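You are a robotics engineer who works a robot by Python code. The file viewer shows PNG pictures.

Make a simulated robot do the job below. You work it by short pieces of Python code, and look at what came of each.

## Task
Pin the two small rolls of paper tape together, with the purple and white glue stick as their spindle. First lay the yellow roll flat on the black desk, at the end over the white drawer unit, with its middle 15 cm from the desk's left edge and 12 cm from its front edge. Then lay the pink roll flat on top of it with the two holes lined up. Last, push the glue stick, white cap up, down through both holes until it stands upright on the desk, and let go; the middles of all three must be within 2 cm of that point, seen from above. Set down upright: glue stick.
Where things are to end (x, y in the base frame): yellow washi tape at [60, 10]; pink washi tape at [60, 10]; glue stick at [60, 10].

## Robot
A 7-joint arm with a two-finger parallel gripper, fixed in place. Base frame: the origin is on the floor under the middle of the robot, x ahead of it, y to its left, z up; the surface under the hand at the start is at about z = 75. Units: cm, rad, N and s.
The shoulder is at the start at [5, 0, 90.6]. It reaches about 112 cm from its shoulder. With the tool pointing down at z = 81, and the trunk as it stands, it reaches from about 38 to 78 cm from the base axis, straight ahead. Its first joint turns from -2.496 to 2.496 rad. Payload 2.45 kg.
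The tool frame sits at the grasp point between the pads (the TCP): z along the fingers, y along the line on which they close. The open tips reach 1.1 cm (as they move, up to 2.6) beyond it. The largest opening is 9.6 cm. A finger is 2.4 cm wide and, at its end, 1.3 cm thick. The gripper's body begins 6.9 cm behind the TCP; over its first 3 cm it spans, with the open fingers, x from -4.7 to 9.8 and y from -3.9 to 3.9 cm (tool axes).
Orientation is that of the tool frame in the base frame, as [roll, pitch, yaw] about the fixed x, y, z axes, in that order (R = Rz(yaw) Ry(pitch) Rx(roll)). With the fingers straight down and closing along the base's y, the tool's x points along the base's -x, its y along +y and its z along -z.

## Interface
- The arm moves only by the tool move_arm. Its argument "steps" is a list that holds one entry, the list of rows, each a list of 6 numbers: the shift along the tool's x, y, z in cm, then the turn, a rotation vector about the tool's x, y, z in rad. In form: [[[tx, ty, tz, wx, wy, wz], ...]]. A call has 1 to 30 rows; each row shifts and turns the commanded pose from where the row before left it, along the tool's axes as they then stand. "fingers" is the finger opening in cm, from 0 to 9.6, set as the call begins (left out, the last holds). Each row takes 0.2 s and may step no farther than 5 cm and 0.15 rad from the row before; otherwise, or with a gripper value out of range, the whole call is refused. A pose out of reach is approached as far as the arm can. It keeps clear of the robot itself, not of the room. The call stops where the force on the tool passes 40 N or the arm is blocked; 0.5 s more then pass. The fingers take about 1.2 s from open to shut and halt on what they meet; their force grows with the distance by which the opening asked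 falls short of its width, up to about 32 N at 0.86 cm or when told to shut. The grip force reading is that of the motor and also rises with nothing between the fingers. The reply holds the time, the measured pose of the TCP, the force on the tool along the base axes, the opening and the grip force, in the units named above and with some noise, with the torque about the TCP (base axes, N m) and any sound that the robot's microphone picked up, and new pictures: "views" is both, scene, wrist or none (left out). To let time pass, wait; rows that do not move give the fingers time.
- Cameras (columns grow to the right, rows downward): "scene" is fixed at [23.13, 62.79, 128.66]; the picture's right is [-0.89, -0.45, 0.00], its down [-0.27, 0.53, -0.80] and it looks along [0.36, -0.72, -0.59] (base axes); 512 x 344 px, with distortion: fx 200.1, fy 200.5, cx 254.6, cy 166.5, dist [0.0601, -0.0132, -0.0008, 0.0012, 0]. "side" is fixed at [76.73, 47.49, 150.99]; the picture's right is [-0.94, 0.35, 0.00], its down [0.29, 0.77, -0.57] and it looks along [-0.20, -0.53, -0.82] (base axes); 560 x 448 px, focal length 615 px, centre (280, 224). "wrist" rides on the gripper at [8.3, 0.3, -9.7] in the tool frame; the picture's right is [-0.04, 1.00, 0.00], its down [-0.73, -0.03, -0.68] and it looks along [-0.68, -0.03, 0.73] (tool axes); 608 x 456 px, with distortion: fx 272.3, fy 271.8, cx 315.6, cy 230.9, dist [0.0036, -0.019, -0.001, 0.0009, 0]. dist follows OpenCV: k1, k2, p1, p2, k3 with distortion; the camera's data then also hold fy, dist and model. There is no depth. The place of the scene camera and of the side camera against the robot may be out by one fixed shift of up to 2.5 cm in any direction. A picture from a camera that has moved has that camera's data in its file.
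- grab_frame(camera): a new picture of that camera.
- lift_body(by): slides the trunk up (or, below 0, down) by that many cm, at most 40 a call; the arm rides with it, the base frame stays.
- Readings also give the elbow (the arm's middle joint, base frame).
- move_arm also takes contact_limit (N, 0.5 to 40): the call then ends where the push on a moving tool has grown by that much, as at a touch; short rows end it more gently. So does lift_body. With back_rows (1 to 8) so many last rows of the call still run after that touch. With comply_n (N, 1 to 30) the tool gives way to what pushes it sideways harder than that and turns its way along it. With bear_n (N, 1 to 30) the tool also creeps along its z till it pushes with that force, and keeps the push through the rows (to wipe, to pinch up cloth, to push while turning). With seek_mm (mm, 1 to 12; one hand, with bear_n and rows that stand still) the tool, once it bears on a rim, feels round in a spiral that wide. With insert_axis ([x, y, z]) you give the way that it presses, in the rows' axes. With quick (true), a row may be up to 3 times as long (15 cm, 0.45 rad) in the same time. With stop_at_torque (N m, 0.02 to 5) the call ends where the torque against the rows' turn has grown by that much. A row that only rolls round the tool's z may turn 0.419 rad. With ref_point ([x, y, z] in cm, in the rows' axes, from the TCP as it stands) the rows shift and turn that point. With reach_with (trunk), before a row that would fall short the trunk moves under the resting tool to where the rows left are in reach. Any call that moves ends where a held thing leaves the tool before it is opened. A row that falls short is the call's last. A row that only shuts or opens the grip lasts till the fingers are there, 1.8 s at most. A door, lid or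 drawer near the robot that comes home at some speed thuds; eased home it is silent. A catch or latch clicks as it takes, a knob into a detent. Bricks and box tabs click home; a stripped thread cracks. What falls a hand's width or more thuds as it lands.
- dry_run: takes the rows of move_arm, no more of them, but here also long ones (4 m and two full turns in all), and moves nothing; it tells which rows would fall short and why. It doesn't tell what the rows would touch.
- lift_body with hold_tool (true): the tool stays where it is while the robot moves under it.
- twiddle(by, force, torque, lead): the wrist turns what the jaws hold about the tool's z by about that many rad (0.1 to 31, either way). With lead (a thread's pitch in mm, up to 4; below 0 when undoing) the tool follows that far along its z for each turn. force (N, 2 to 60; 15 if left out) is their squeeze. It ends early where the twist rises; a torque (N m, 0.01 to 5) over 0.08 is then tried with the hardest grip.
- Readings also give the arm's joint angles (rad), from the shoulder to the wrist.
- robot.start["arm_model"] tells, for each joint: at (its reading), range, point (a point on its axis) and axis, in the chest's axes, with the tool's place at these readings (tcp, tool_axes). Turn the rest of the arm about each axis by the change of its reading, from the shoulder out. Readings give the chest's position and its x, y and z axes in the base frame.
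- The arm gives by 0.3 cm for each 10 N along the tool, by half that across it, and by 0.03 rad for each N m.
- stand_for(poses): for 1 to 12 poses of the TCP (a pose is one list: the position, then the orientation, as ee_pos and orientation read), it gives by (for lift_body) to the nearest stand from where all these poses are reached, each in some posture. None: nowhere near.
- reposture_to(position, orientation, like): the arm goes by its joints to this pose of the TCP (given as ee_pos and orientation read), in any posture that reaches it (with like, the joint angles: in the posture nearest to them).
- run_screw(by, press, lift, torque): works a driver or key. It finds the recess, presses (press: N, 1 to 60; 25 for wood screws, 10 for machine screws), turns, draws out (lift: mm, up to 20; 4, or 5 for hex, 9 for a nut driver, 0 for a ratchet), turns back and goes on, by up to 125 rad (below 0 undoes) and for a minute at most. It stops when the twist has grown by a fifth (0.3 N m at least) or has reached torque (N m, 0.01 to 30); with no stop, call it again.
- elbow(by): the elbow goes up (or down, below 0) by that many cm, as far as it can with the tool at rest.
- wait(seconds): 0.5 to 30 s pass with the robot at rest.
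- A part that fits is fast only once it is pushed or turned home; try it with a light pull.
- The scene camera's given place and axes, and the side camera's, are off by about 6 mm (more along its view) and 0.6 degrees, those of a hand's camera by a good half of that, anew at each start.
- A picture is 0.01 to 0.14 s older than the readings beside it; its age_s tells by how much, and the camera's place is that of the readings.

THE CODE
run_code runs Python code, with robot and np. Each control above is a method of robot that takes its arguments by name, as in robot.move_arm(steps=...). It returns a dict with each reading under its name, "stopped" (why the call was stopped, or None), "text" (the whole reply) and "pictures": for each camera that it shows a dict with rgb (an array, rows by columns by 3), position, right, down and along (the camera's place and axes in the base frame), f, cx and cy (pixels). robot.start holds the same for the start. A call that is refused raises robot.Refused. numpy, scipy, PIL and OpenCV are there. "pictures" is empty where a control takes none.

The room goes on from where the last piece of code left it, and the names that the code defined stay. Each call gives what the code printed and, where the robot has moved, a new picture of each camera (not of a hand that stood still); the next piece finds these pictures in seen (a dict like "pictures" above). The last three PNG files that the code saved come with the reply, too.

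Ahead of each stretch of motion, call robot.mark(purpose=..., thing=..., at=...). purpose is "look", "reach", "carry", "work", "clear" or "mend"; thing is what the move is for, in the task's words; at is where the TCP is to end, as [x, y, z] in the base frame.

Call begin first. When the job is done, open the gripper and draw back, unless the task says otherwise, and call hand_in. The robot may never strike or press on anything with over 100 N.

Request:
begin()

```text
The code runs in /workdir/runs/start0.
t: 0.0
ee_pos: [49.08, 4.78, 96.16]
orientation: [3.14, 0.001, 3.142]
wrist_force: [0.0, -0.4, 0.9]
moment: [0.02, 0.0, 0.0]
opening: 9.62
gripper_force: 0.1
joint angles: [0.003, 0.11, -0.161, 0.471, 0.379, 0.314, -0.124]
elbow: [32.34, 6.92, 137.35]
trunk travel left (down, up): [-56.6, 7.4]
chest position: [0.05, -0.02, 99.01]
chest axes: [[1.0, -0.0002, 0.0], [0.0002, 1.0, -0.0001], [0.0, 0.0001, 1.0]]
at 0 s; pictures: scene, wrist, side
```

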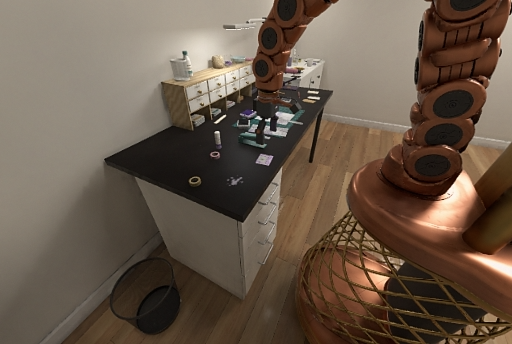

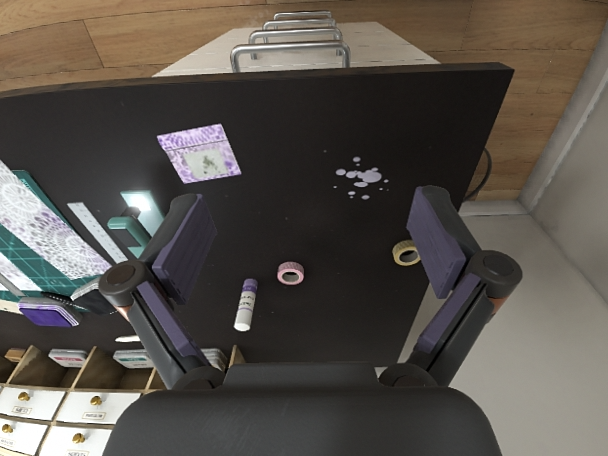

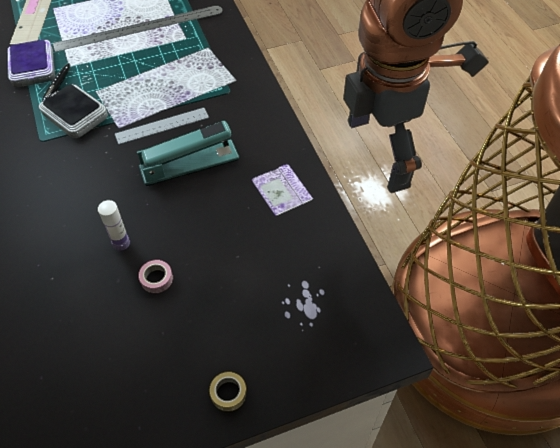

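```python
import numpy as np, cv2
from PIL import Image
s=robot.start
print({k:v for k,v in s.items() if k not in('pictures','text')})
for k,p in s['pictures'].items():
    print(k,{a:(b if a!='rgb' else b.shape) for a,b in p.items()})
P0=s['pictures']
def crop(p,x0,y0,x1,y1,sc,name):
    im=Image.fromarray(p['rgb']).crop((x0,y0,x1,y1)).resize(((x1-x0)*sc,(y1-y0)*sc),Image.BICUBIC); im.save(name)
crop(P0['side'],0,0,560,448,2,'a.png')
crop(P0['wrist'],0,0,608,456,2,'b.png')
crop(P0['scene'],90,60,340,310,4,'c.png')
```

```text
{'stopped': None, 't': 0.0, 'ee_pos': [49.08, 4.78, 96.16], 'orientation': [3.14, 0.001, 3.142], 'wrist_force': [0.0, -0.4, 0.9], 'moment': [0.02, 0.0, 0.0], 'opening': 9.62, 'gripper_force': 0.1, 'joint angles': [0.003, 0.11, -0.161, 0.471, 0.379, 0.314, -0.124], 'elbow': [32.34, 6.92, 137.35], 'trunk travel left (down, up)': [-56.6, 7.4], 'chest position': [0.05, -0.02, 99.01], 'chest axes': [[1.0, -0.0002, 0.0], [0.0002, 1.0, -0.0001], [0.0, 0.0001, 1.0]], 'arm_model': {'at': [0.00349, 0.11048, -0.16127, 0.47124, 0.37926, 0.31468, -0.12462], 'range': [[-2.46091, 2.46091], [-0.41888, 0.64577], [-0.62832, 0.62832], [-0.29671, 0.64577], [-2.86234, 2.86234], [-0.68068, 0.68068], [-3.00197, 3.00197]], 'point': [[5.0, -0.01, -8.49], [7.29, -0.02, 13.73], [11.8, 1.08, 26.83], [32.32, 6.83, 38.2], [37.93, 6.13, 34.11], [49.11, 4.73, 18.22], [49.11, 4.73, 12.22]], 'axis': [[0.0, 0.0001, -1.0], [0.0106, 3.0, 0.0004], [1.8912, -0.0066, -0.6506], [-0.3991, 3.7952, -1.1988], [0.8036, -0.1008, -0.5866], [0.3736, 2.9766, 0.0004], [0.0002, 0.0001, -1.0]], 'slides': [False, False, False, False, False, False, False], 'tcp': [49.11, 4.73, -2.94], 'tool_axes': [[-1.0, 0.0002, -0.0002], [0.0002, 1.0, 0.0001], [0.0002, 0.0001, -1.0]]}}
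scene {'position': array([ 23.13,  62.79, 128.66]), 'right': array([-0.8916, -0.4528,  0.    ]), 'down': array([-0.2694,  0.5304, -0.8038]), 'along': array([ 0.3639, -0.7167, -0.5949]), 'f': 200.1, 'cx': 254.6, 'cy': 166.5, 'fy': 200.5, 'dist': array([ 0.0601, -0.0132, -0.0008,  0.0012,  0.    ]), 'model': 'radial', 'age_s': 0.065, 'rgb': (344, 512, 3)}
wrist {'position': array([ 40.88,   5.07, 105.65]), 'right': array([ 4.150e-02,  9.992e-01, -1.000e-04]), 'down': array([ 0.7342, -0.0304,  0.6782]), 'along': array([ 0.6777, -0.0282, -0.7348]), 'f': 272.3, 'cx': 315.6, 'cy': 230.9, 'fy': 271.8, 'dist': array([ 0.0036, -0.019 , -0.001 ,  0.0009,  0.    ]), 'model': 'radial', 'age_s': 0.035, 'rgb': (456, 608, 3)}
side {'position': array([ 76.73,  47.49, 150.99]), 'right': array([-0.9367,  0.3501,  0.    ]), 'down': array([ 0.2877,  0.7698, -0.5697]), 'along': array([-0.1995, -0.5337, -0.8218]), 'f': 615.4, 'cx': 280.0, 'cy': 224.0, 'age_s': 0.112, 'rgb': (448, 560, 3)}
at 0 s; pictures: a.png, b.png, c.png
```

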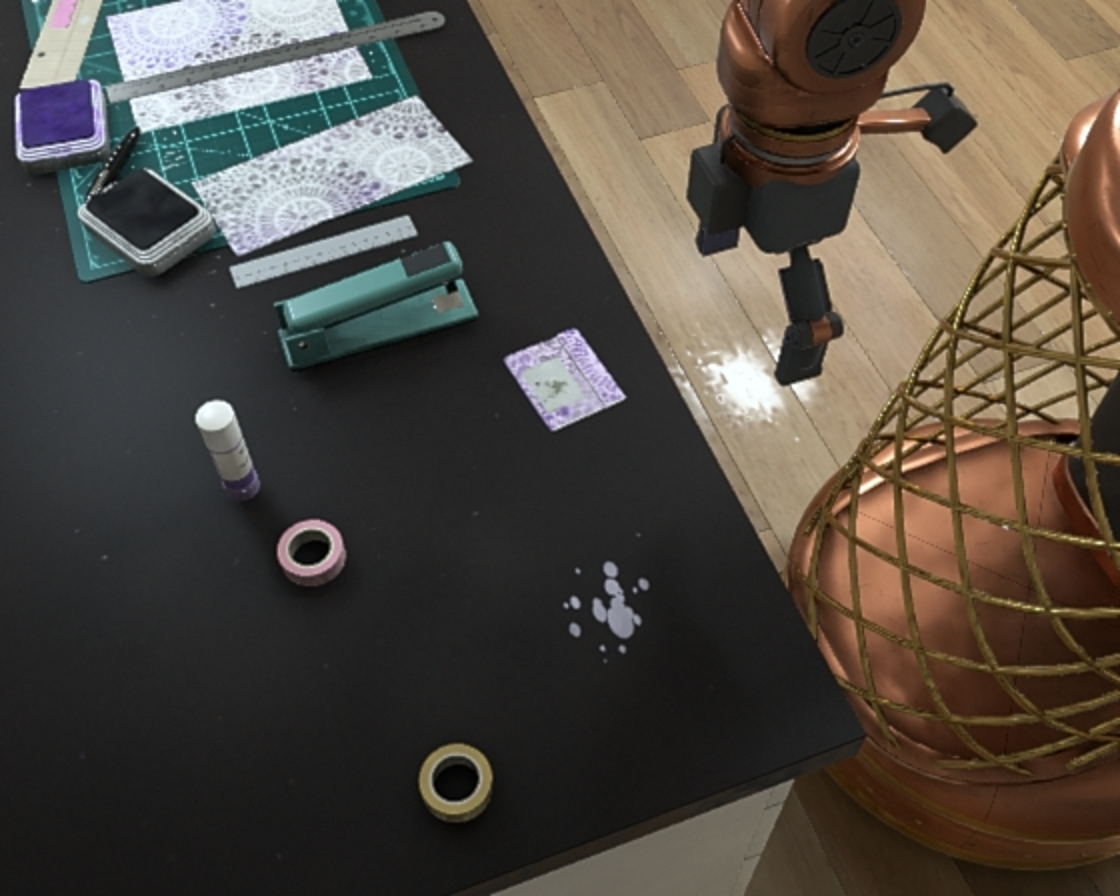

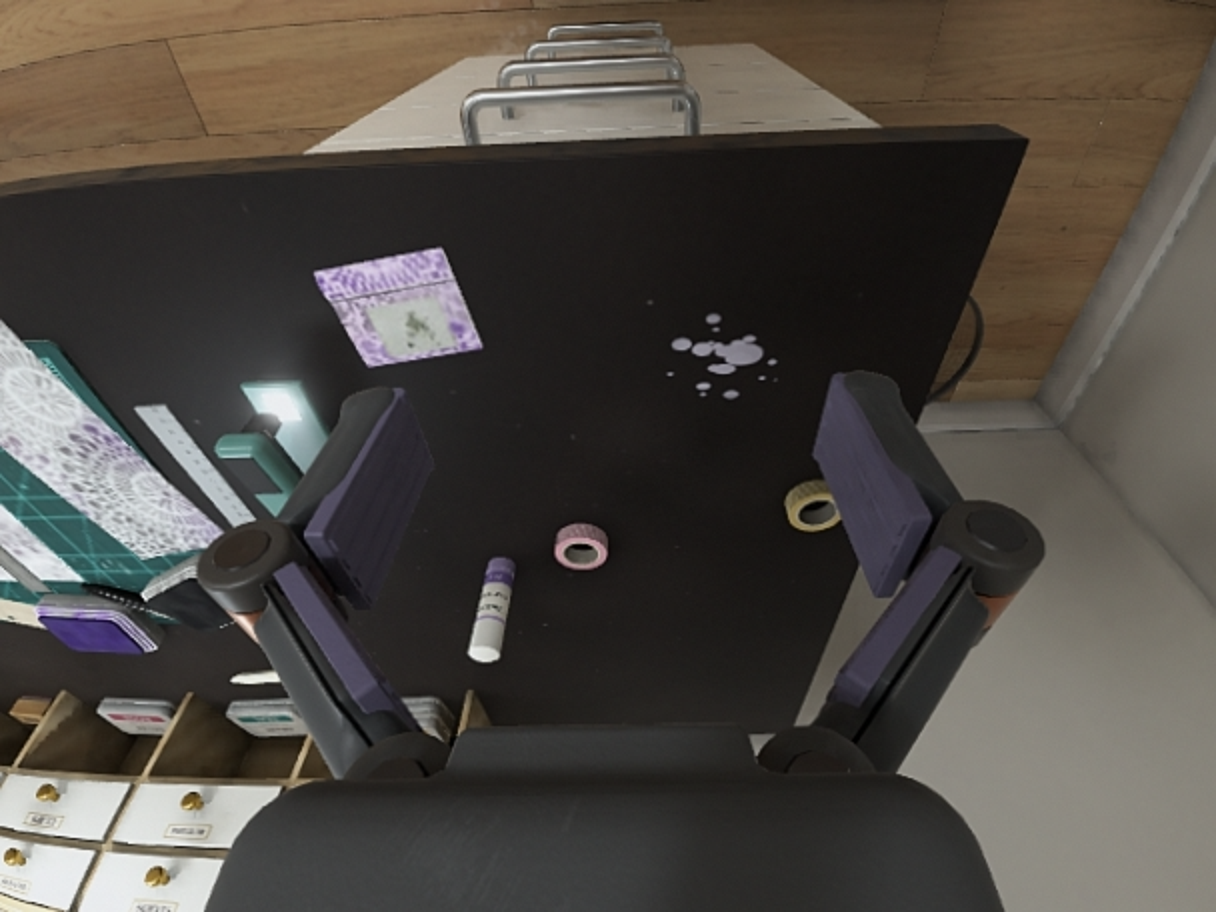

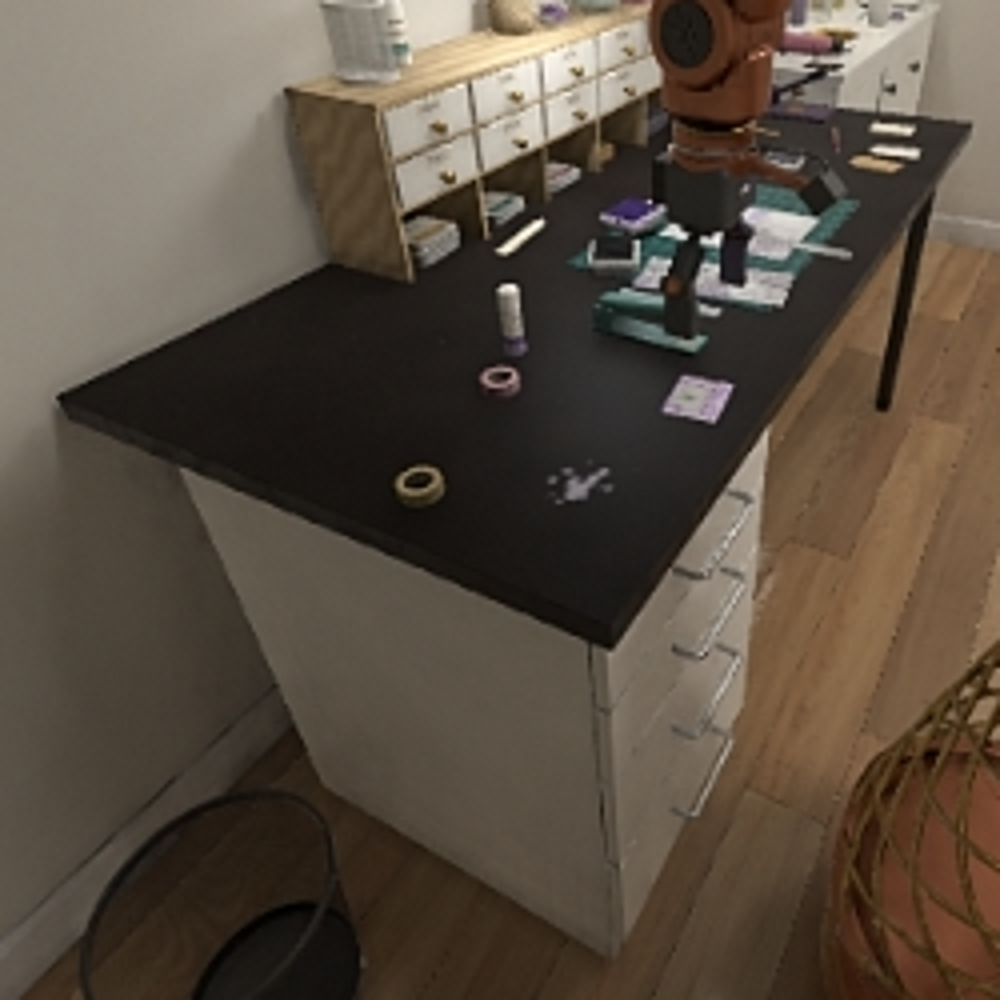

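```python
from scipy.spatial.transform import Rotation as Rot
from scipy.optimize import least_squares
def K(p): return np.array([[p['f'],0,p['cx']],[0,p.get('fy',p['f']),p['cy']],[0,0,1.]])
def D(p): return np.array(p.get('dist',np.zeros(5)),float)
def Rc(p):
    M=np.array([p['right'],p['down'],p['along']],float).T
    u,_,vt=np.linalg.svd(M); return u@vt
def ray(p,uv):
    n=cv2.undistortPointsIter(np.array([[uv]],float),K(p),D(p),None,None,(3,100,1e-9))[0,0]
    d=Rc(p)@np.array([n[0],n[1],1]); return np.array(p['position'],float),d/np.linalg.norm(d)
def onz(p,uv,z):
    o,d=ray(p,uv); return o+d*(z-o[2])/d[2]
def proj(p,X):
    X=np.atleast_2d(np.array(X,float)); c=(X-p['position'])@Rc(p)
    uv,_=cv2.projectPoints(c,np.zeros(3),np.zeros(3),K(p),D(p)); return uv[:,0]
def tri(obs):
    A=np.zeros((3,3));b=np.zeros(3)
    rs=[ray(p,uv) for p,uv in obs]
    for o,d in rs:
        M=np.eye(3)-np.outer(d,d);A+=M;b+=M@o
    X=np.linalg.solve(A,b)
    return X,[np.linalg.norm(np.cross(X-o,d)) for o,d in rs]
np.set_printoptions(precision=3,suppress=True)
S,W,C=P0['side'],P0['wrist'],P0['scene']
f={'corner':((865/2,737/2),(1028/2,140/2)),
'card1':((575/2,328/2),(314/2,271/2)),'card2':((627/2,397/2),(442/2,248/2)),'card3':((554/2,430/2),(483/2,348/2)),'card4':((503/2,358/2),(368/2,367/2)),
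'dotA':((643/2,584/2),(713/2,319/2)),'dotB':((610/2,569/2),(681/2,344/2)),'dotC':((574.5/2,630/2),(731/2,394.5/2)),
'pink':((311/2,547/2),(581/2,552/2)),'gluetop':((215/2,415/2),(484/2,654/2)),'yellow':((455/2,778/2),(818/2,512/2))}
for k,(a,b) in f.items():
    a=np.array(a)-.5;b=np.array(b)-.5
    print(k,tri([(S,a),(W,b)]),onz(S,a,75),onz(W,b,75))
crop(S,85,190,185,305,9,'a.png')
crop(W,220,250,320,340,10,'b.png')
crop(S,195,360,265,425,12,'c.png')
```

```text
corner (array([47.896, 25.607, 73.834]), [np.float64(0.6054918411191124), np.float64(0.6054918411191209)]) [47.809 26.241 75.   ] [48.095 24.474 75.   ]
card1 (array([ 53.061, -13.311,  74.943]), [np.float64(0.5480031320501083), np.float64(0.5480031320501186)]) [ 53.072 -12.581  75.   ] [ 53.27  -13.907  75.   ]
card2 (array([51.932, -5.447, 74.963]), [np.float64(0.684989994250228), np.float64(0.6849899942502228)]) [51.786 -4.656 75.   ] [52.287 -6.103 75.   ]
card3 (array([58.316, -4.552, 74.951]), [np.float64(0.7324813796698862), np.float64(0.7324813796698846)]) [58.168 -3.688 75.   ] [58.732 -5.25  75.   ]
card4 (array([ 59.532, -12.488,  74.952]), [np.float64(0.6190388776545492), np.float64(0.6190388776545375)]) [ 59.517 -11.678  75.   ] [ 59.832 -13.166  75.   ]
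dotA (array([57.151,  9.966, 74.353]), [np.float64(0.70105548396964), np.float64(0.7010554839696446)]) [56.937 10.89  75.   ] [57.306  9.357 75.   ]
dotB (array([58.845,  8.009, 74.367]), [np.float64(0.698231661429108), np.float64(0.6982316614291066)]) [58.652  8.975 75.   ] [58.969  7.425 75.   ]
dotC (array([62.944, 11.584, 74.385]), [np.float64(0.7328454739537363), np.float64(0.7328454739537356)]) [62.68 12.53 75.  ] [63.047 10.927 75.   ]
pink (array([78.112, -0.355, 75.918]), [np.float64(0.6991028820826903), np.float64(0.6991028820826977)]) [77.93  -0.136 75.   ] [79.93  -1.184 75.   ]
gluetop (array([81.495, -8.108, 83.439]), [np.float64(0.6582509343746737), np.float64(0.6582509343746595)]) [ 81.999 -14.103  75.   ] [ 98.066 -14.176  75.   ]
yellow (array([73.875, 19.245, 75.82 ]), [np.float64(0.6942999477451728), np.float64(0.6942999477451713)]) [73.461 19.558 75.   ] [75.393 19.161 75.   ]
at 0 s; pictures: a.png, b.png, c.png
```

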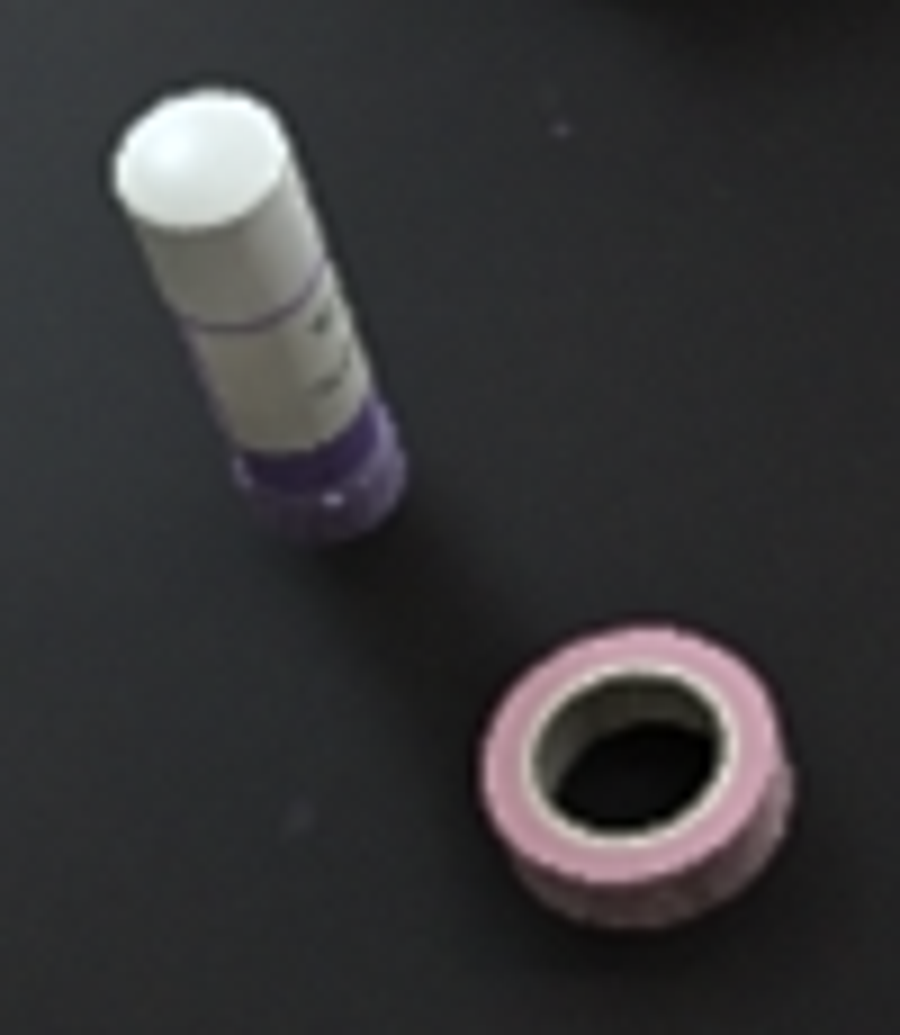

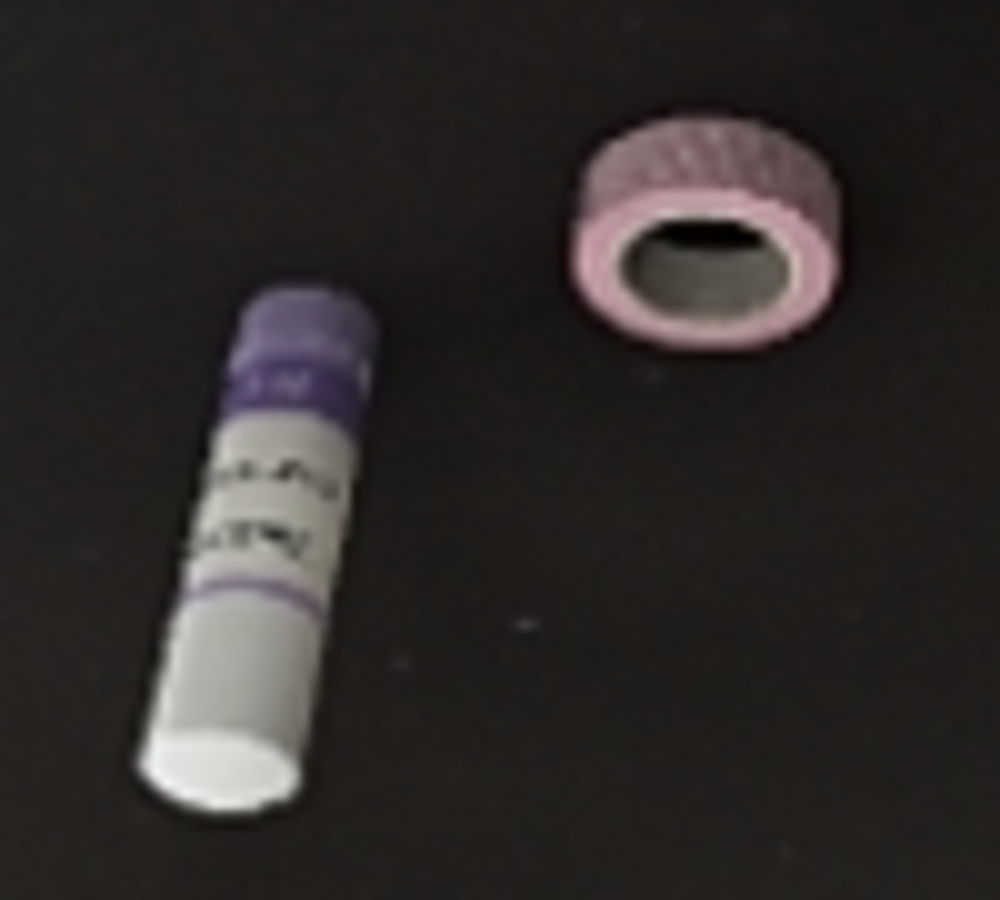

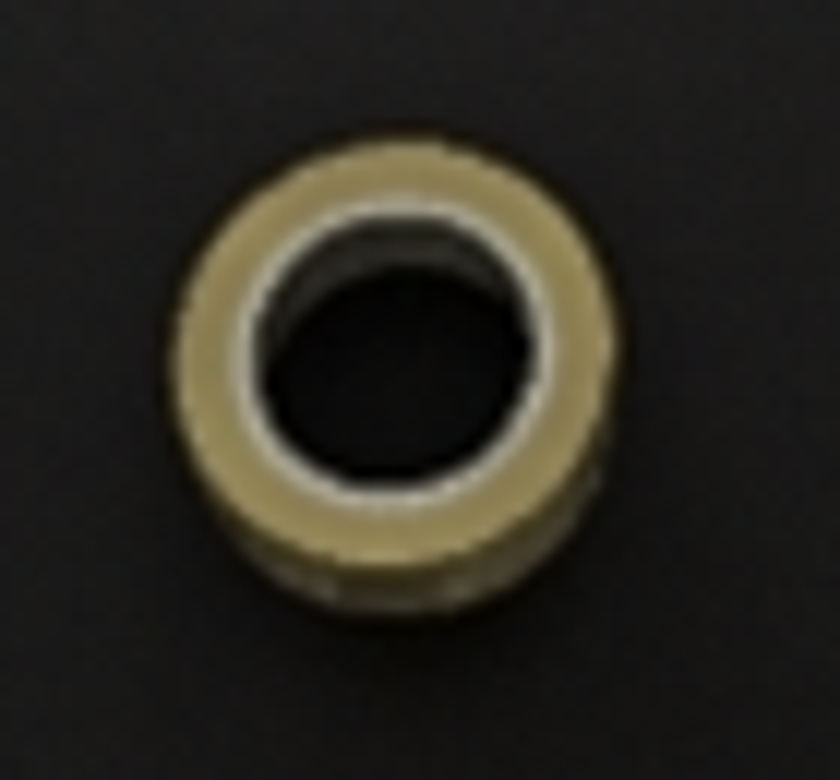

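```python
from scipy.ndimage import map_coordinates, gaussian_filter
def avg(cam,n=6):
    ps=[robot.grab_frame(camera=cam) for _ in range(n)]
    ps=[q['pictures'][cam] for q in ps]
    p=dict(ps[-1]); p['rgbf']=np.mean([q['rgb'].astype(float) for q in ps],0); p['rgb']=p['rgbf'].round().astype(np.uint8)
    for k in('position','right','down','along'): p[k]=np.mean([q[k] for q in ps],0)
    return p
S0,W0,C0=avg('side'),avg('wrist'),avg('scene')
print(W0['position'])
dn=[np.pi,0,np.pi]
for nm,pp in {'y':[74,18.6,77.5],'p':[78.3,-1,77.5],'g':[81.7,-8.8,81.5],'g2':[81.7,-8.8,88],'t':[60,10,77.5],'t2':[60,10,88]}.items():
    print(nm,robot.stand_for(poses=[pp+dn]))
print(robot.stand_for(poses=[[74,18.6,77.5]+dn,[78.3,-1,77.5]+dn,[81.7,-8.8,81.5]+dn,[81.7,-8.8,88]+dn,[60,10,77.5]+dn,[60,10,88]+dn]))
crop(S0,270,260,340,340,12,'a.png')
crop(W0,320,140,400,210,12,'b.png')
```

```text
[ 40.88   5.07 105.65]
y {'stopped': None, 'text': 'by: 0.0', 'by': 0.0, 'pictures': {}}
p {'stopped': None, 'text': 'by: 0.0', 'by': 0.0, 'pictures': {}}
g {'stopped': None, 'text': 'by: None', 'by': None, 'pictures': {}}
g2 {'stopped': None, 'text': 'by: None', 'by': None, 'pictures': {}}
t {'stopped': None, 'text': 'by: 0.0', 'by': 0.0, 'pictures': {}}
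t2 {'stopped': None, 'text': 'by: 0.0', 'by': 0.0, 'pictures': {}}
{'stopped': None, 'text': 'by: None', 'by': None, 'pictures': {}}
at 0 s; pictures: scene, wrist, side, a.png, b.png
```

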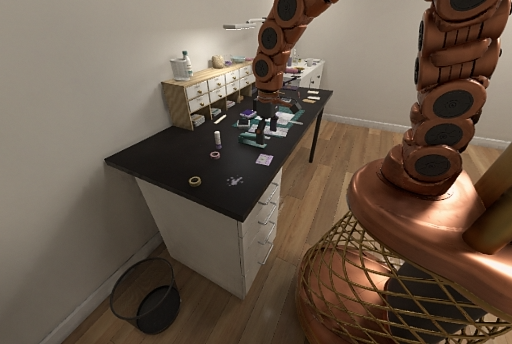

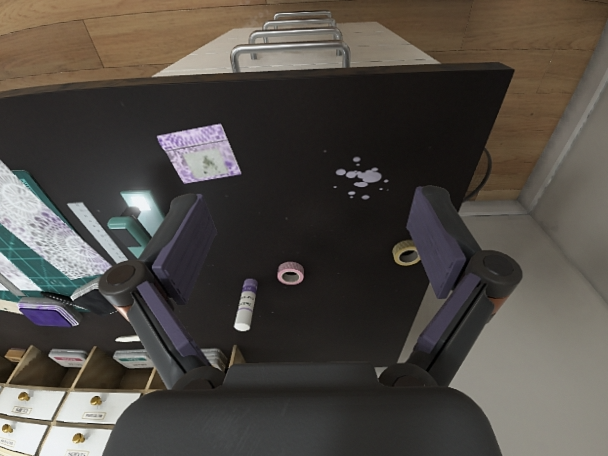

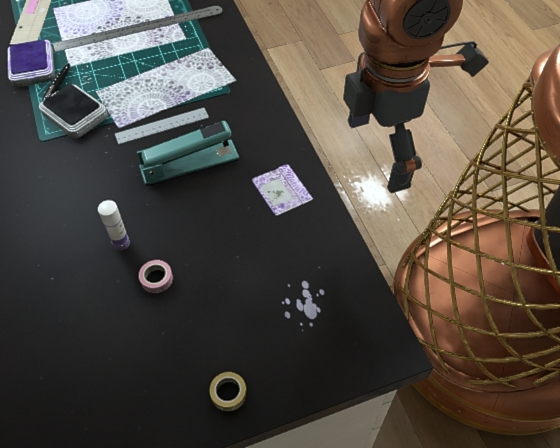

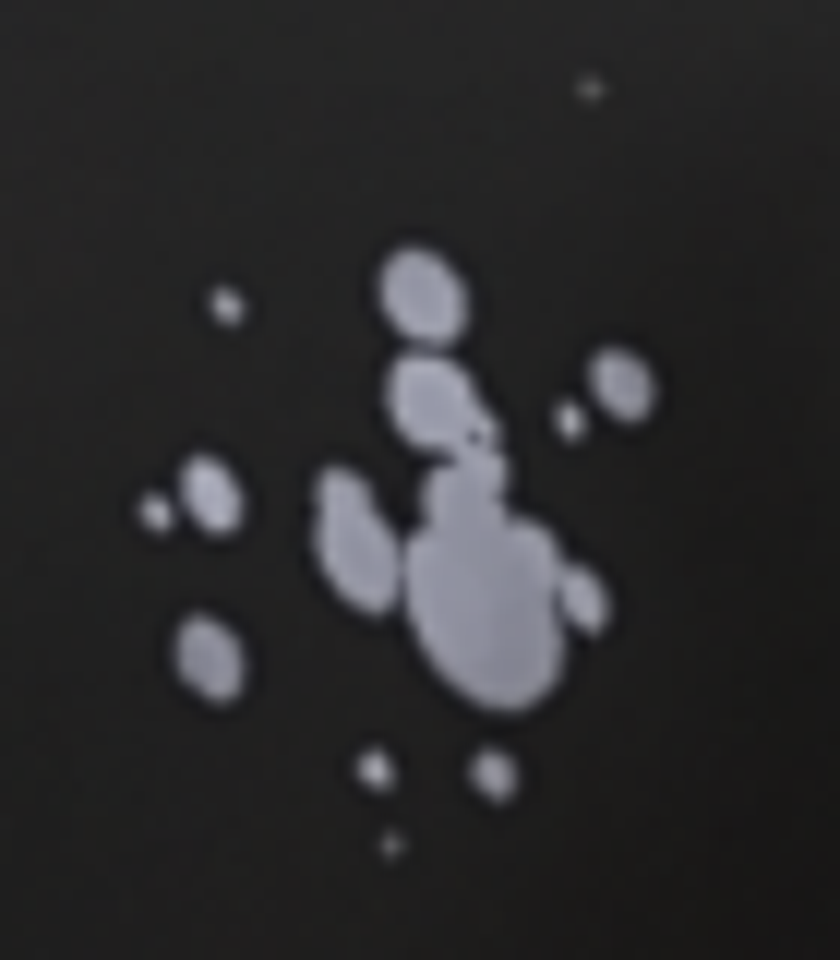

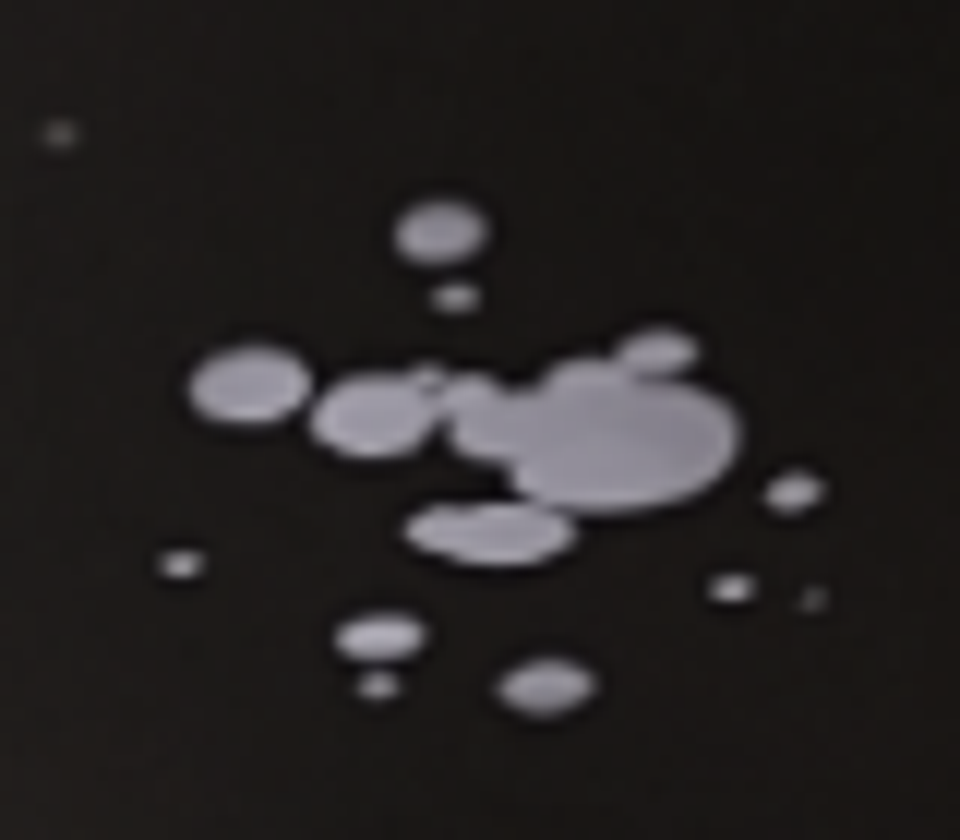

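```python
R0=np.diag([-1.,1,-1])
def Rt(yaw=0,lean=0): return Rot.from_euler('z',yaw,degrees=True).as_matrix()@Rot.from_euler('y',-lean,degrees=True).as_matrix()@R0
def rpy(R): return list(map(float,Rot.from_matrix(R).as_euler('xyz')))
def Rof(o): return Rot.from_euler('xyz',o).as_matrix()
for lean in (0,5,10,15,20,25,30,40):
    out=[]
    for nm,pp,yaw in [('y',[74,18.6,77.5],14),('yu',[74,18.6,83],14),('p',[78.3,-1,77.5],0),('pu',[78.3,-1,82],0),('g',[81.7,-8.8,81.5],-6),('g2',[81.7,-8.8,87],-6),('t',[60,10,81.5],9),('t2',[60,10,88],9)]:
        out.append((nm,robot.stand_for(poses=[pp+rpy(Rt(yaw,lean))])['by']))
    print(lean,out)
```

```text
0 [('y', 0.0), ('yu', 0.0), ('p', 0.0), ('pu', 0.0), ('g', None), ('g2', None), ('t', 0.0), ('t2', 0.0)]
5 [('y', 0.0), ('yu', 0.0), ('p', 0.0), ('pu', 0.0), ('g', 0.0), ('g2', None), ('t', 0.0), ('t2', 0.0)]
10 [('y', 0.0), ('yu', 0.0), ('p', 0.0), ('pu', 0.0), ('g', 0.0), ('g2', 0.0), ('t', 0.0), ('t2', 0.0)]
15 [('y', 0.0), ('yu', 0.0), ('p', 0.0), ('pu', 0.0), ('g', 0.0), ('g2', 0.0), ('t', 0.0), ('t2', 0.0)]
20 [('y', 0.0), ('yu', 0.0), ('p', 0.0), ('pu', 0.0), ('g', 0.0), ('g2', 0.0), ('t', 0.0), ('t2', 0.0)]
25 [('y', 0.0), ('yu', 0.0), ('p', 0.0), ('pu', 0.0), ('g', 0.0), ('g2', 0.0), ('t', 0.0), ('t2', 0.0)]
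30 [('y', 0.0), ('yu', 0.0), ('p', 0.0), ('pu', 0.0), ('g', 0.0), ('g2', 0.0), ('t', 0.0), ('t2', 0.0)]
40 [('y', 0.0), ('yu', 0.0), ('p', 0.0), ('pu', 0.0), ('g', 0.0), ('g2', 0.0), ('t', 0.0), ('t2', 0.0)]
at 0 s; pictures: scene, wrist, side
```

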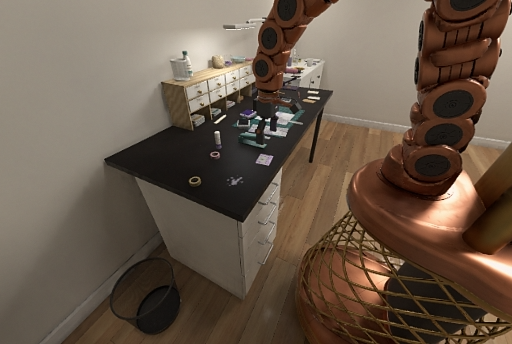

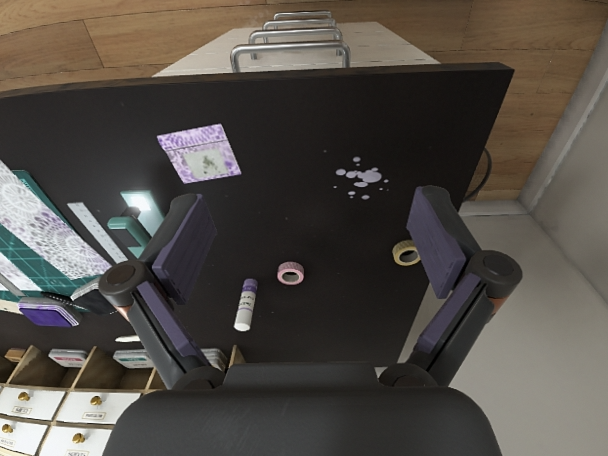

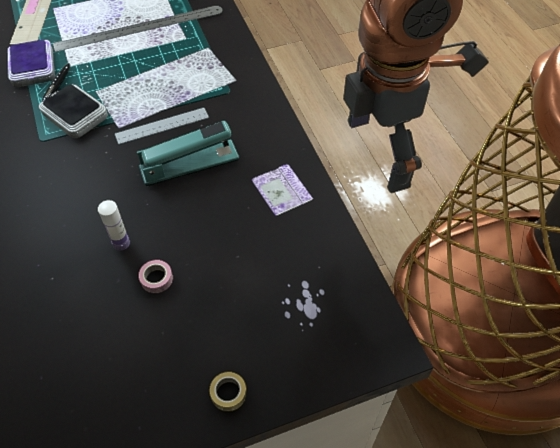

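```python
def circ(c,r,t,R=np.eye(3)): return np.array(c)+ (R@np.array([r*np.cos(t),r*np.sin(t),0*t])).T
def chan(p,mode='max'):
    a=p.get('rgbf',p['rgb']).astype(float)
    return a.mean(2) if mode=='mean' else a.max(2)
def edgepts(p,c,r,sign,ts,span=0.35,mode='mean',R=np.eye(3),minmag=3):
    # sign=+1: brighter outward
    g=gaussian_filter(chan(p,mode),0.5); out=[]
    rr=np.linspace(r-span,r+span,57)
    for t in ts:
        X=np.array(c)+(R@np.array([rr*np.cos(t),rr*np.sin(t),0*rr])).T
        uv=proj(p,X); v=map_coordinates(g,[uv[:,1],uv[:,0]],order=3,mode='nearest')
        ds=np.linalg.norm(uv[1]-uv[0]); d=sign*np.gradient(v)/ds; i=np.argmax(d)
        if 1<i<len(rr)-2 and d[i]>minmag: out.append(uv[i])
    return np.array(out)
def fitc(p,uvs,z):
    X=np.array([onz(p,u,z) for u in uvs])[:,:2]
    f=lambda q:np.linalg.norm(X-q[:2],axis=1)-q[2]
    r=least_squares(f,[*X.mean(0),2],loss='soft_l1',f_scale=0.02); return r.x,np.median(abs(r.fun)),len(X)
def ringfit(p,c,r,sign,ts=np.linspace(0,2*np.pi,48,endpoint=False),span=0.35,**k):
    c=np.array(c,float)
    for it in range(2):
        uv=edgepts(p,c,r,sign,ts,span,**k); q,e,n=fitc(p,uv,c[2]); c[:2]=q[:2]; r=q[2]; span=min(span,0.25)
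    return q,e,n,uv
for nm,uv,z,rs in [('y',(227.3,388.9),76.5,[(2.4,-1),(1.5,1)]),('p',(154.5,273.3),76.5,[(2.4,-1),(1.5,1)]),('g',(107,207.2),84,[(1.35,-1)])]:
    for r,sg in rs: print(nm,ringfit(S0,onz(S0,uv,z),r,sg)[:3])
cmd={'p':np.array([49.11,4.73,96.07]),'R':R0.copy()}
cmd={'p':np.array(s['ee_pos']),'R':Rof(s['orientation'])}
def rows_from(poses,p=None,R=None):
    p=cmd['p'] if p is None else p; R=cmd['R'] if R is None else R; rows=[]
    for q,Q in poses:
        rows.append([*map(float,R.T@(np.array(q)-p)),*map(float,Rot.from_matrix(R.T@Q).as_rotvec())]); p,R=np.array(q,float),Q
    return rows
from math import comb
def path(ctrl,R1,n,p=None,R=None,ease=True):
    p=cmd['p'] if p is None else p; R=cmd['R'] if R is None else R
    Pn=np.array([p]+list(ctrl),float); m=len(Pn)-1
    u=np.linspace(0,1,400); B=sum(comb(m,i)*(u**i*(1-u)**(m-i))[:,None]*Pn[i] for i in range(m+1))
    L=np.r_[0,np.cumsum(np.linalg.norm(np.diff(B,axis=0),axis=1))]; L=L/L[-1] if L[-1]>1e-9 else u
    w=Rot.from_matrix(R.T@R1).as_rotvec(); out=[]
    for k in range(1,n+1):
        t=k/n; a=(0.75*(1-np.cos(np.pi*t))/2+0.25*t) if ease else t
        out.append((np.array([np.interp(a,L,B[:,j]) for j in range(3)]),R@Rot.from_rotvec(w*a).as_matrix()))
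    return out
LOG=[]
def go(poses,**k):
    r=robot.move_arm(steps=[rows_from(poses)],**k)
    if r['stopped']: cmd['p'],cmd['R']=np.array(r['ee_pos']),Rof(r['orientation'])
    else: cmd['p'],cmd['R']=np.array(poses[-1][0],float),poses[-1][1]
    LOG.append(r); print(r['text']); print('cmd',cmd['p'],'rot err',Rot.from_matrix(Rof(r['orientation'])@cmd['R'].T).as_rotvec()); return r
def dry(poses,p=None,R=None): print(robot.dry_run(steps=[rows_from(poses,p,R)])['text'])
dry([([73.9,18.6,83],Rt(0)),([73.9,18.6,77.4],Rt(0)),([72,18,80],Rt(0)),([60,10,77.4],Rt(0)),([60,10,82],Rt(0)),([77,-1,82],Rt(-15)),([78.4,-1,77.4],Rt(-15)),([78.4,-1,80],Rt(-15)),([60,10,80],Rt(0)),([80,-8.8,88],Rt(-6,15)),([81.7,-8.8,81.5],Rt(-6,15)),([81.7,-8.8,87],Rt(-6,15)),([60,10,87],Rt(0,15)),([60,10,81.5],Rt(0,15))])
```

```text
y (array([73.501, 20.153,  2.25 ]), np.float64(0.008806560885491255), 48)
y (array([73.497, 20.155,  1.458]), np.float64(0.007088766142842262), 48)
p (array([77.983,  0.818,  2.258]), np.float64(0.011239268772704758), 47)
p (array([77.993,  0.813,  1.446]), np.float64(0.009543540637450776), 48)
g (array([81.407, -6.781,  1.267]), np.float64(0.011848365422739704), 47)
every row is in reach
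at 0 s; pictures: scene, wrist, side
```

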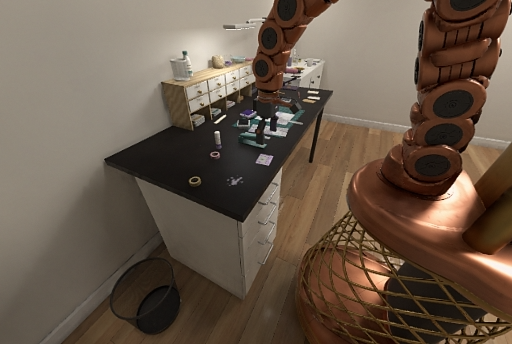

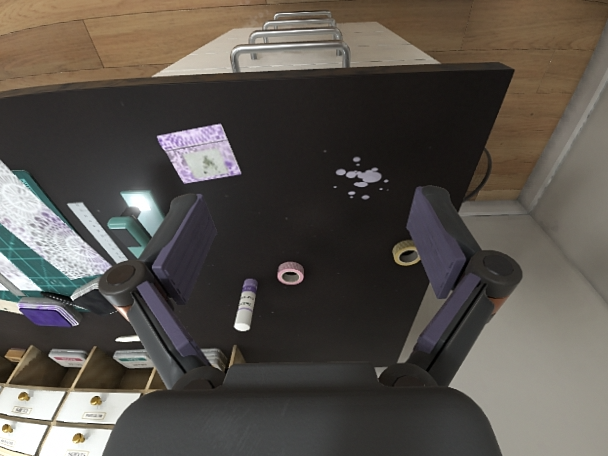

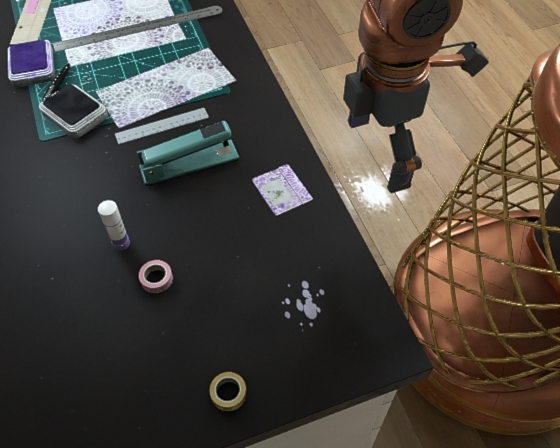

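```python
robot.mark(purpose='reach',thing='yellow roll of paper tape',at=[73.8,18.6,77.6])
r=go(path([[71,17.2,91],[73.8,18.6,82]],Rt(0),11),fingers=6.6)
def snap(n=5):
    ps=[robot.grab_frame(camera='wrist') for _ in range(n)]
    q=[x['pictures']['wrist'] for x in ps]; p=dict(q[-1]); p['rgbf']=np.mean([x['rgb'].astype(float) for x in q],0); p['rgb']=p['rgbf'].round().astype(np.uint8)
    for k in('position','right','down','along'): p[k]=np.mean([x[k] for x in q],0)
    return p
W1=snap();S1=avg('side');r1=r
print(W1['position'],robot.grab_frame(camera='wrist').keys())
crop(W1,0,0,608,456,2,'a.png');crop(S1,0,0,560,448,2,'b.png')
```

```text
t: 2.7
ee_pos: [73.6, 18.67, 81.76]
orientation: [3.14, 0.0, 3.142]
wrist_force: [0.3, -0.7, 0.2]
moment: [0.03, 0.02, -0.05]
opening: 6.57
gripper_force: 0.0
joint angles: [0.098, 0.466, -0.248, 0.056, 0.082, 0.501, 0.384]
elbow: [52.79, 10.05, 113.6]
joints allow a turn about the tool's z of: [2.793, -3.316]
trunk travel left (down, up): [-56.6, 7.4]
chest position: [0.05, -0.02, 99.01]
chest axes: [[1.0, -0.0001, 0.0], [0.0001, 1.0, -0.0001], [0.0, 0.0001, 1.0]]
cmd [73.8 18.6 82. ] rot err [0.002 0.    0.   ]
[65.29 18.87 91.38] dict_keys(['stopped', 'text', 'taken', 'pictures'])
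at 3 s; pictures: scene, wrist, side, a.png, b.png
```

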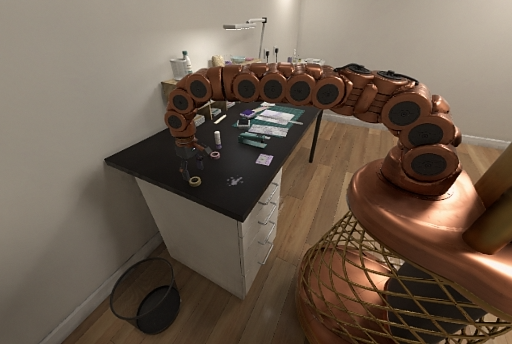

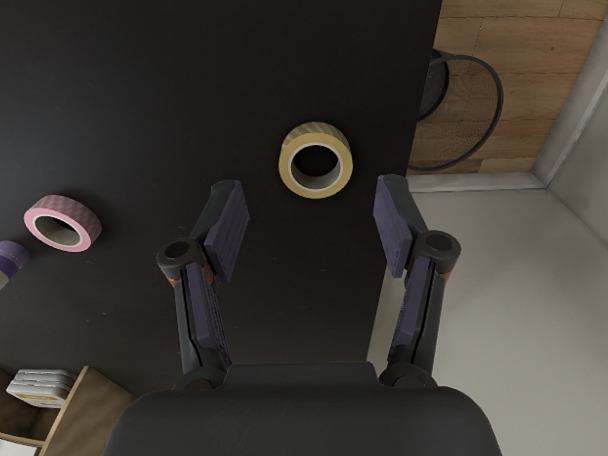

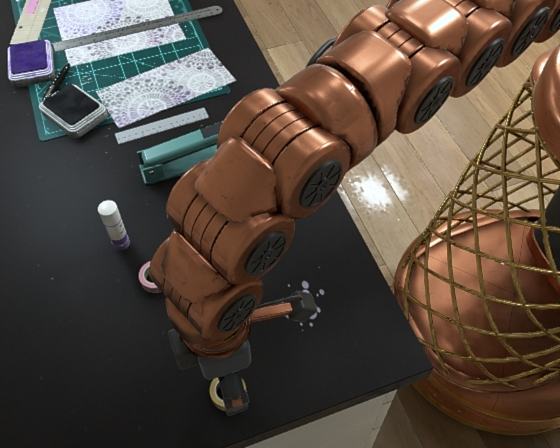

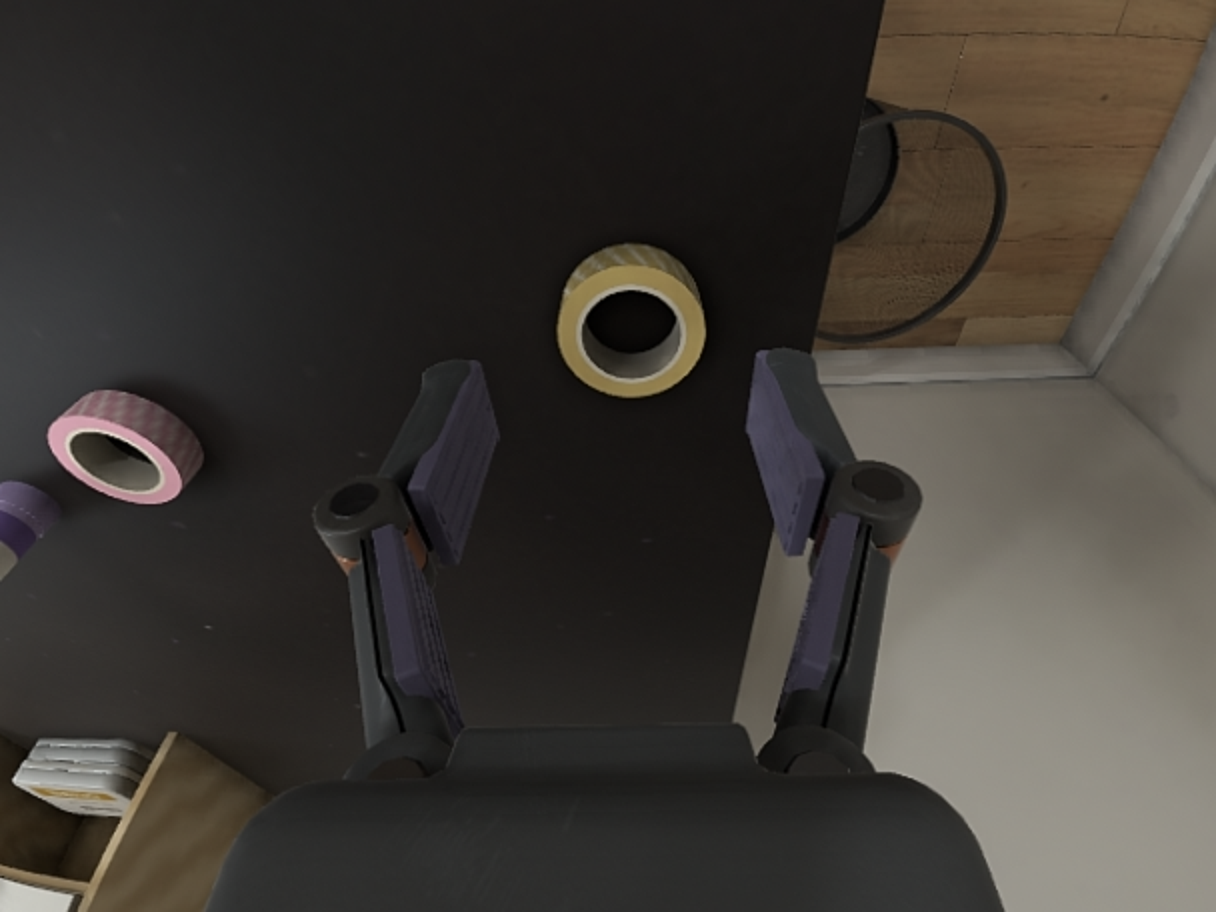

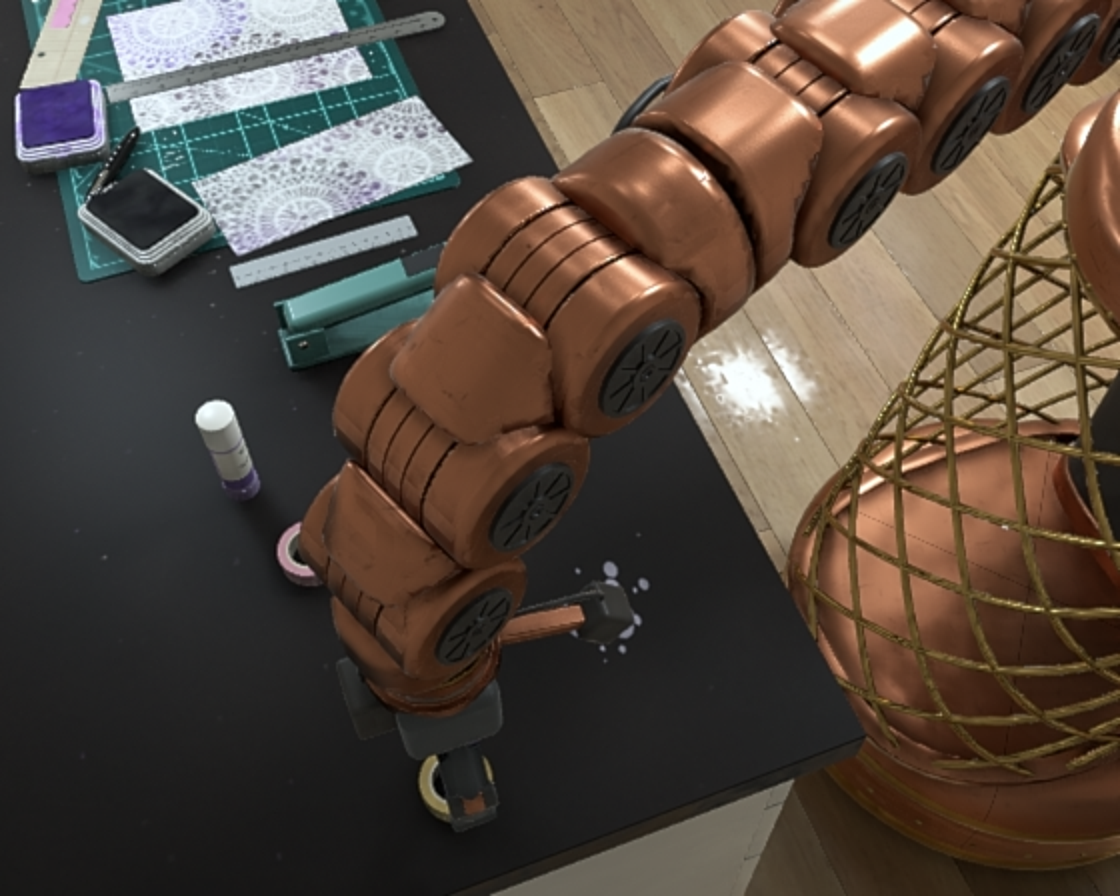

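```python
print(robot.grab_frame(camera='wrist')['text'])
for z in (76.0,76.5,77):
    print(z)
    for nm,p,uv,rs in [('y1',W1,(315.5,166),[(2.25,-1),(1.5,1)]),('p1',W1,(57,229.5),[(2.25,-1),(1.5,1)]),('p0',W0,(290.2,276.3),[(2.25,-1),(1.5,1)])]:
        for r_,sg in rs: print(nm,ringfit(p,onz(p,uv,z),r_,sg)[:3])
crop(W1,190,110,430,300,5,'a.png')
crop(W1,0,180,120,300,8,'b.png')
```

```text
taken
76.0
y1 (array([74.049, 18.494,  2.33 ]), np.float64(0.007295319307595527), 47)
y1 (array([74.052, 18.49 ,  1.563]), np.float64(0.006423641711833072), 48)
p1 (array([78.687, -1.865,  2.344]), np.float64(0.01260667423527062), 48)
p1 (array([78.689, -1.873,  1.569]), np.float64(0.0076011409186073076), 48)
p0 (array([78.93 , -1.001,  2.277]), np.float64(0.01932021042995058), 48)
p0 (array([78.97 , -1.01 ,  1.481]), np.float64(0.011545170443282848), 48)
76.5
y1 (array([73.763, 18.504,  2.255]), np.float64(0.007014509693126225), 47)
y1 (array([73.768, 18.502,  1.512]), np.float64(0.005342289479262741), 47)
p1 (array([78.251, -1.191,  2.268]), np.float64(0.012113349830912945), 48)
p1 (array([78.254, -1.197,  1.518]), np.float64(0.007543700497985251), 48)
p0 (array([78.29 , -0.897,  2.238]), np.float64(0.022763392829010076), 48)
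p0 (array([78.327, -0.907,  1.457]), np.float64(0.01159961158194811), 48)
77
y1 (array([73.476, 18.516,  2.18 ]), np.float64(0.007528557358841503), 46)
y1 (array([73.483, 18.514,  1.461]), np.float64(0.005950000806734801), 47)
p1 (array([77.815, -0.516,  2.191]), np.float64(0.012791717956276205), 47)
p1 (array([77.818, -0.523,  1.466]), np.float64(0.007506259201625065), 48)
p0 (array([77.649, -0.794,  2.2  ]), np.float64(0.022742163538144844), 48)
p0 (array([77.685, -0.805,  1.432]), np.float64(0.011278555079275332), 48)
at 3 s; pictures: a.png, b.png
```

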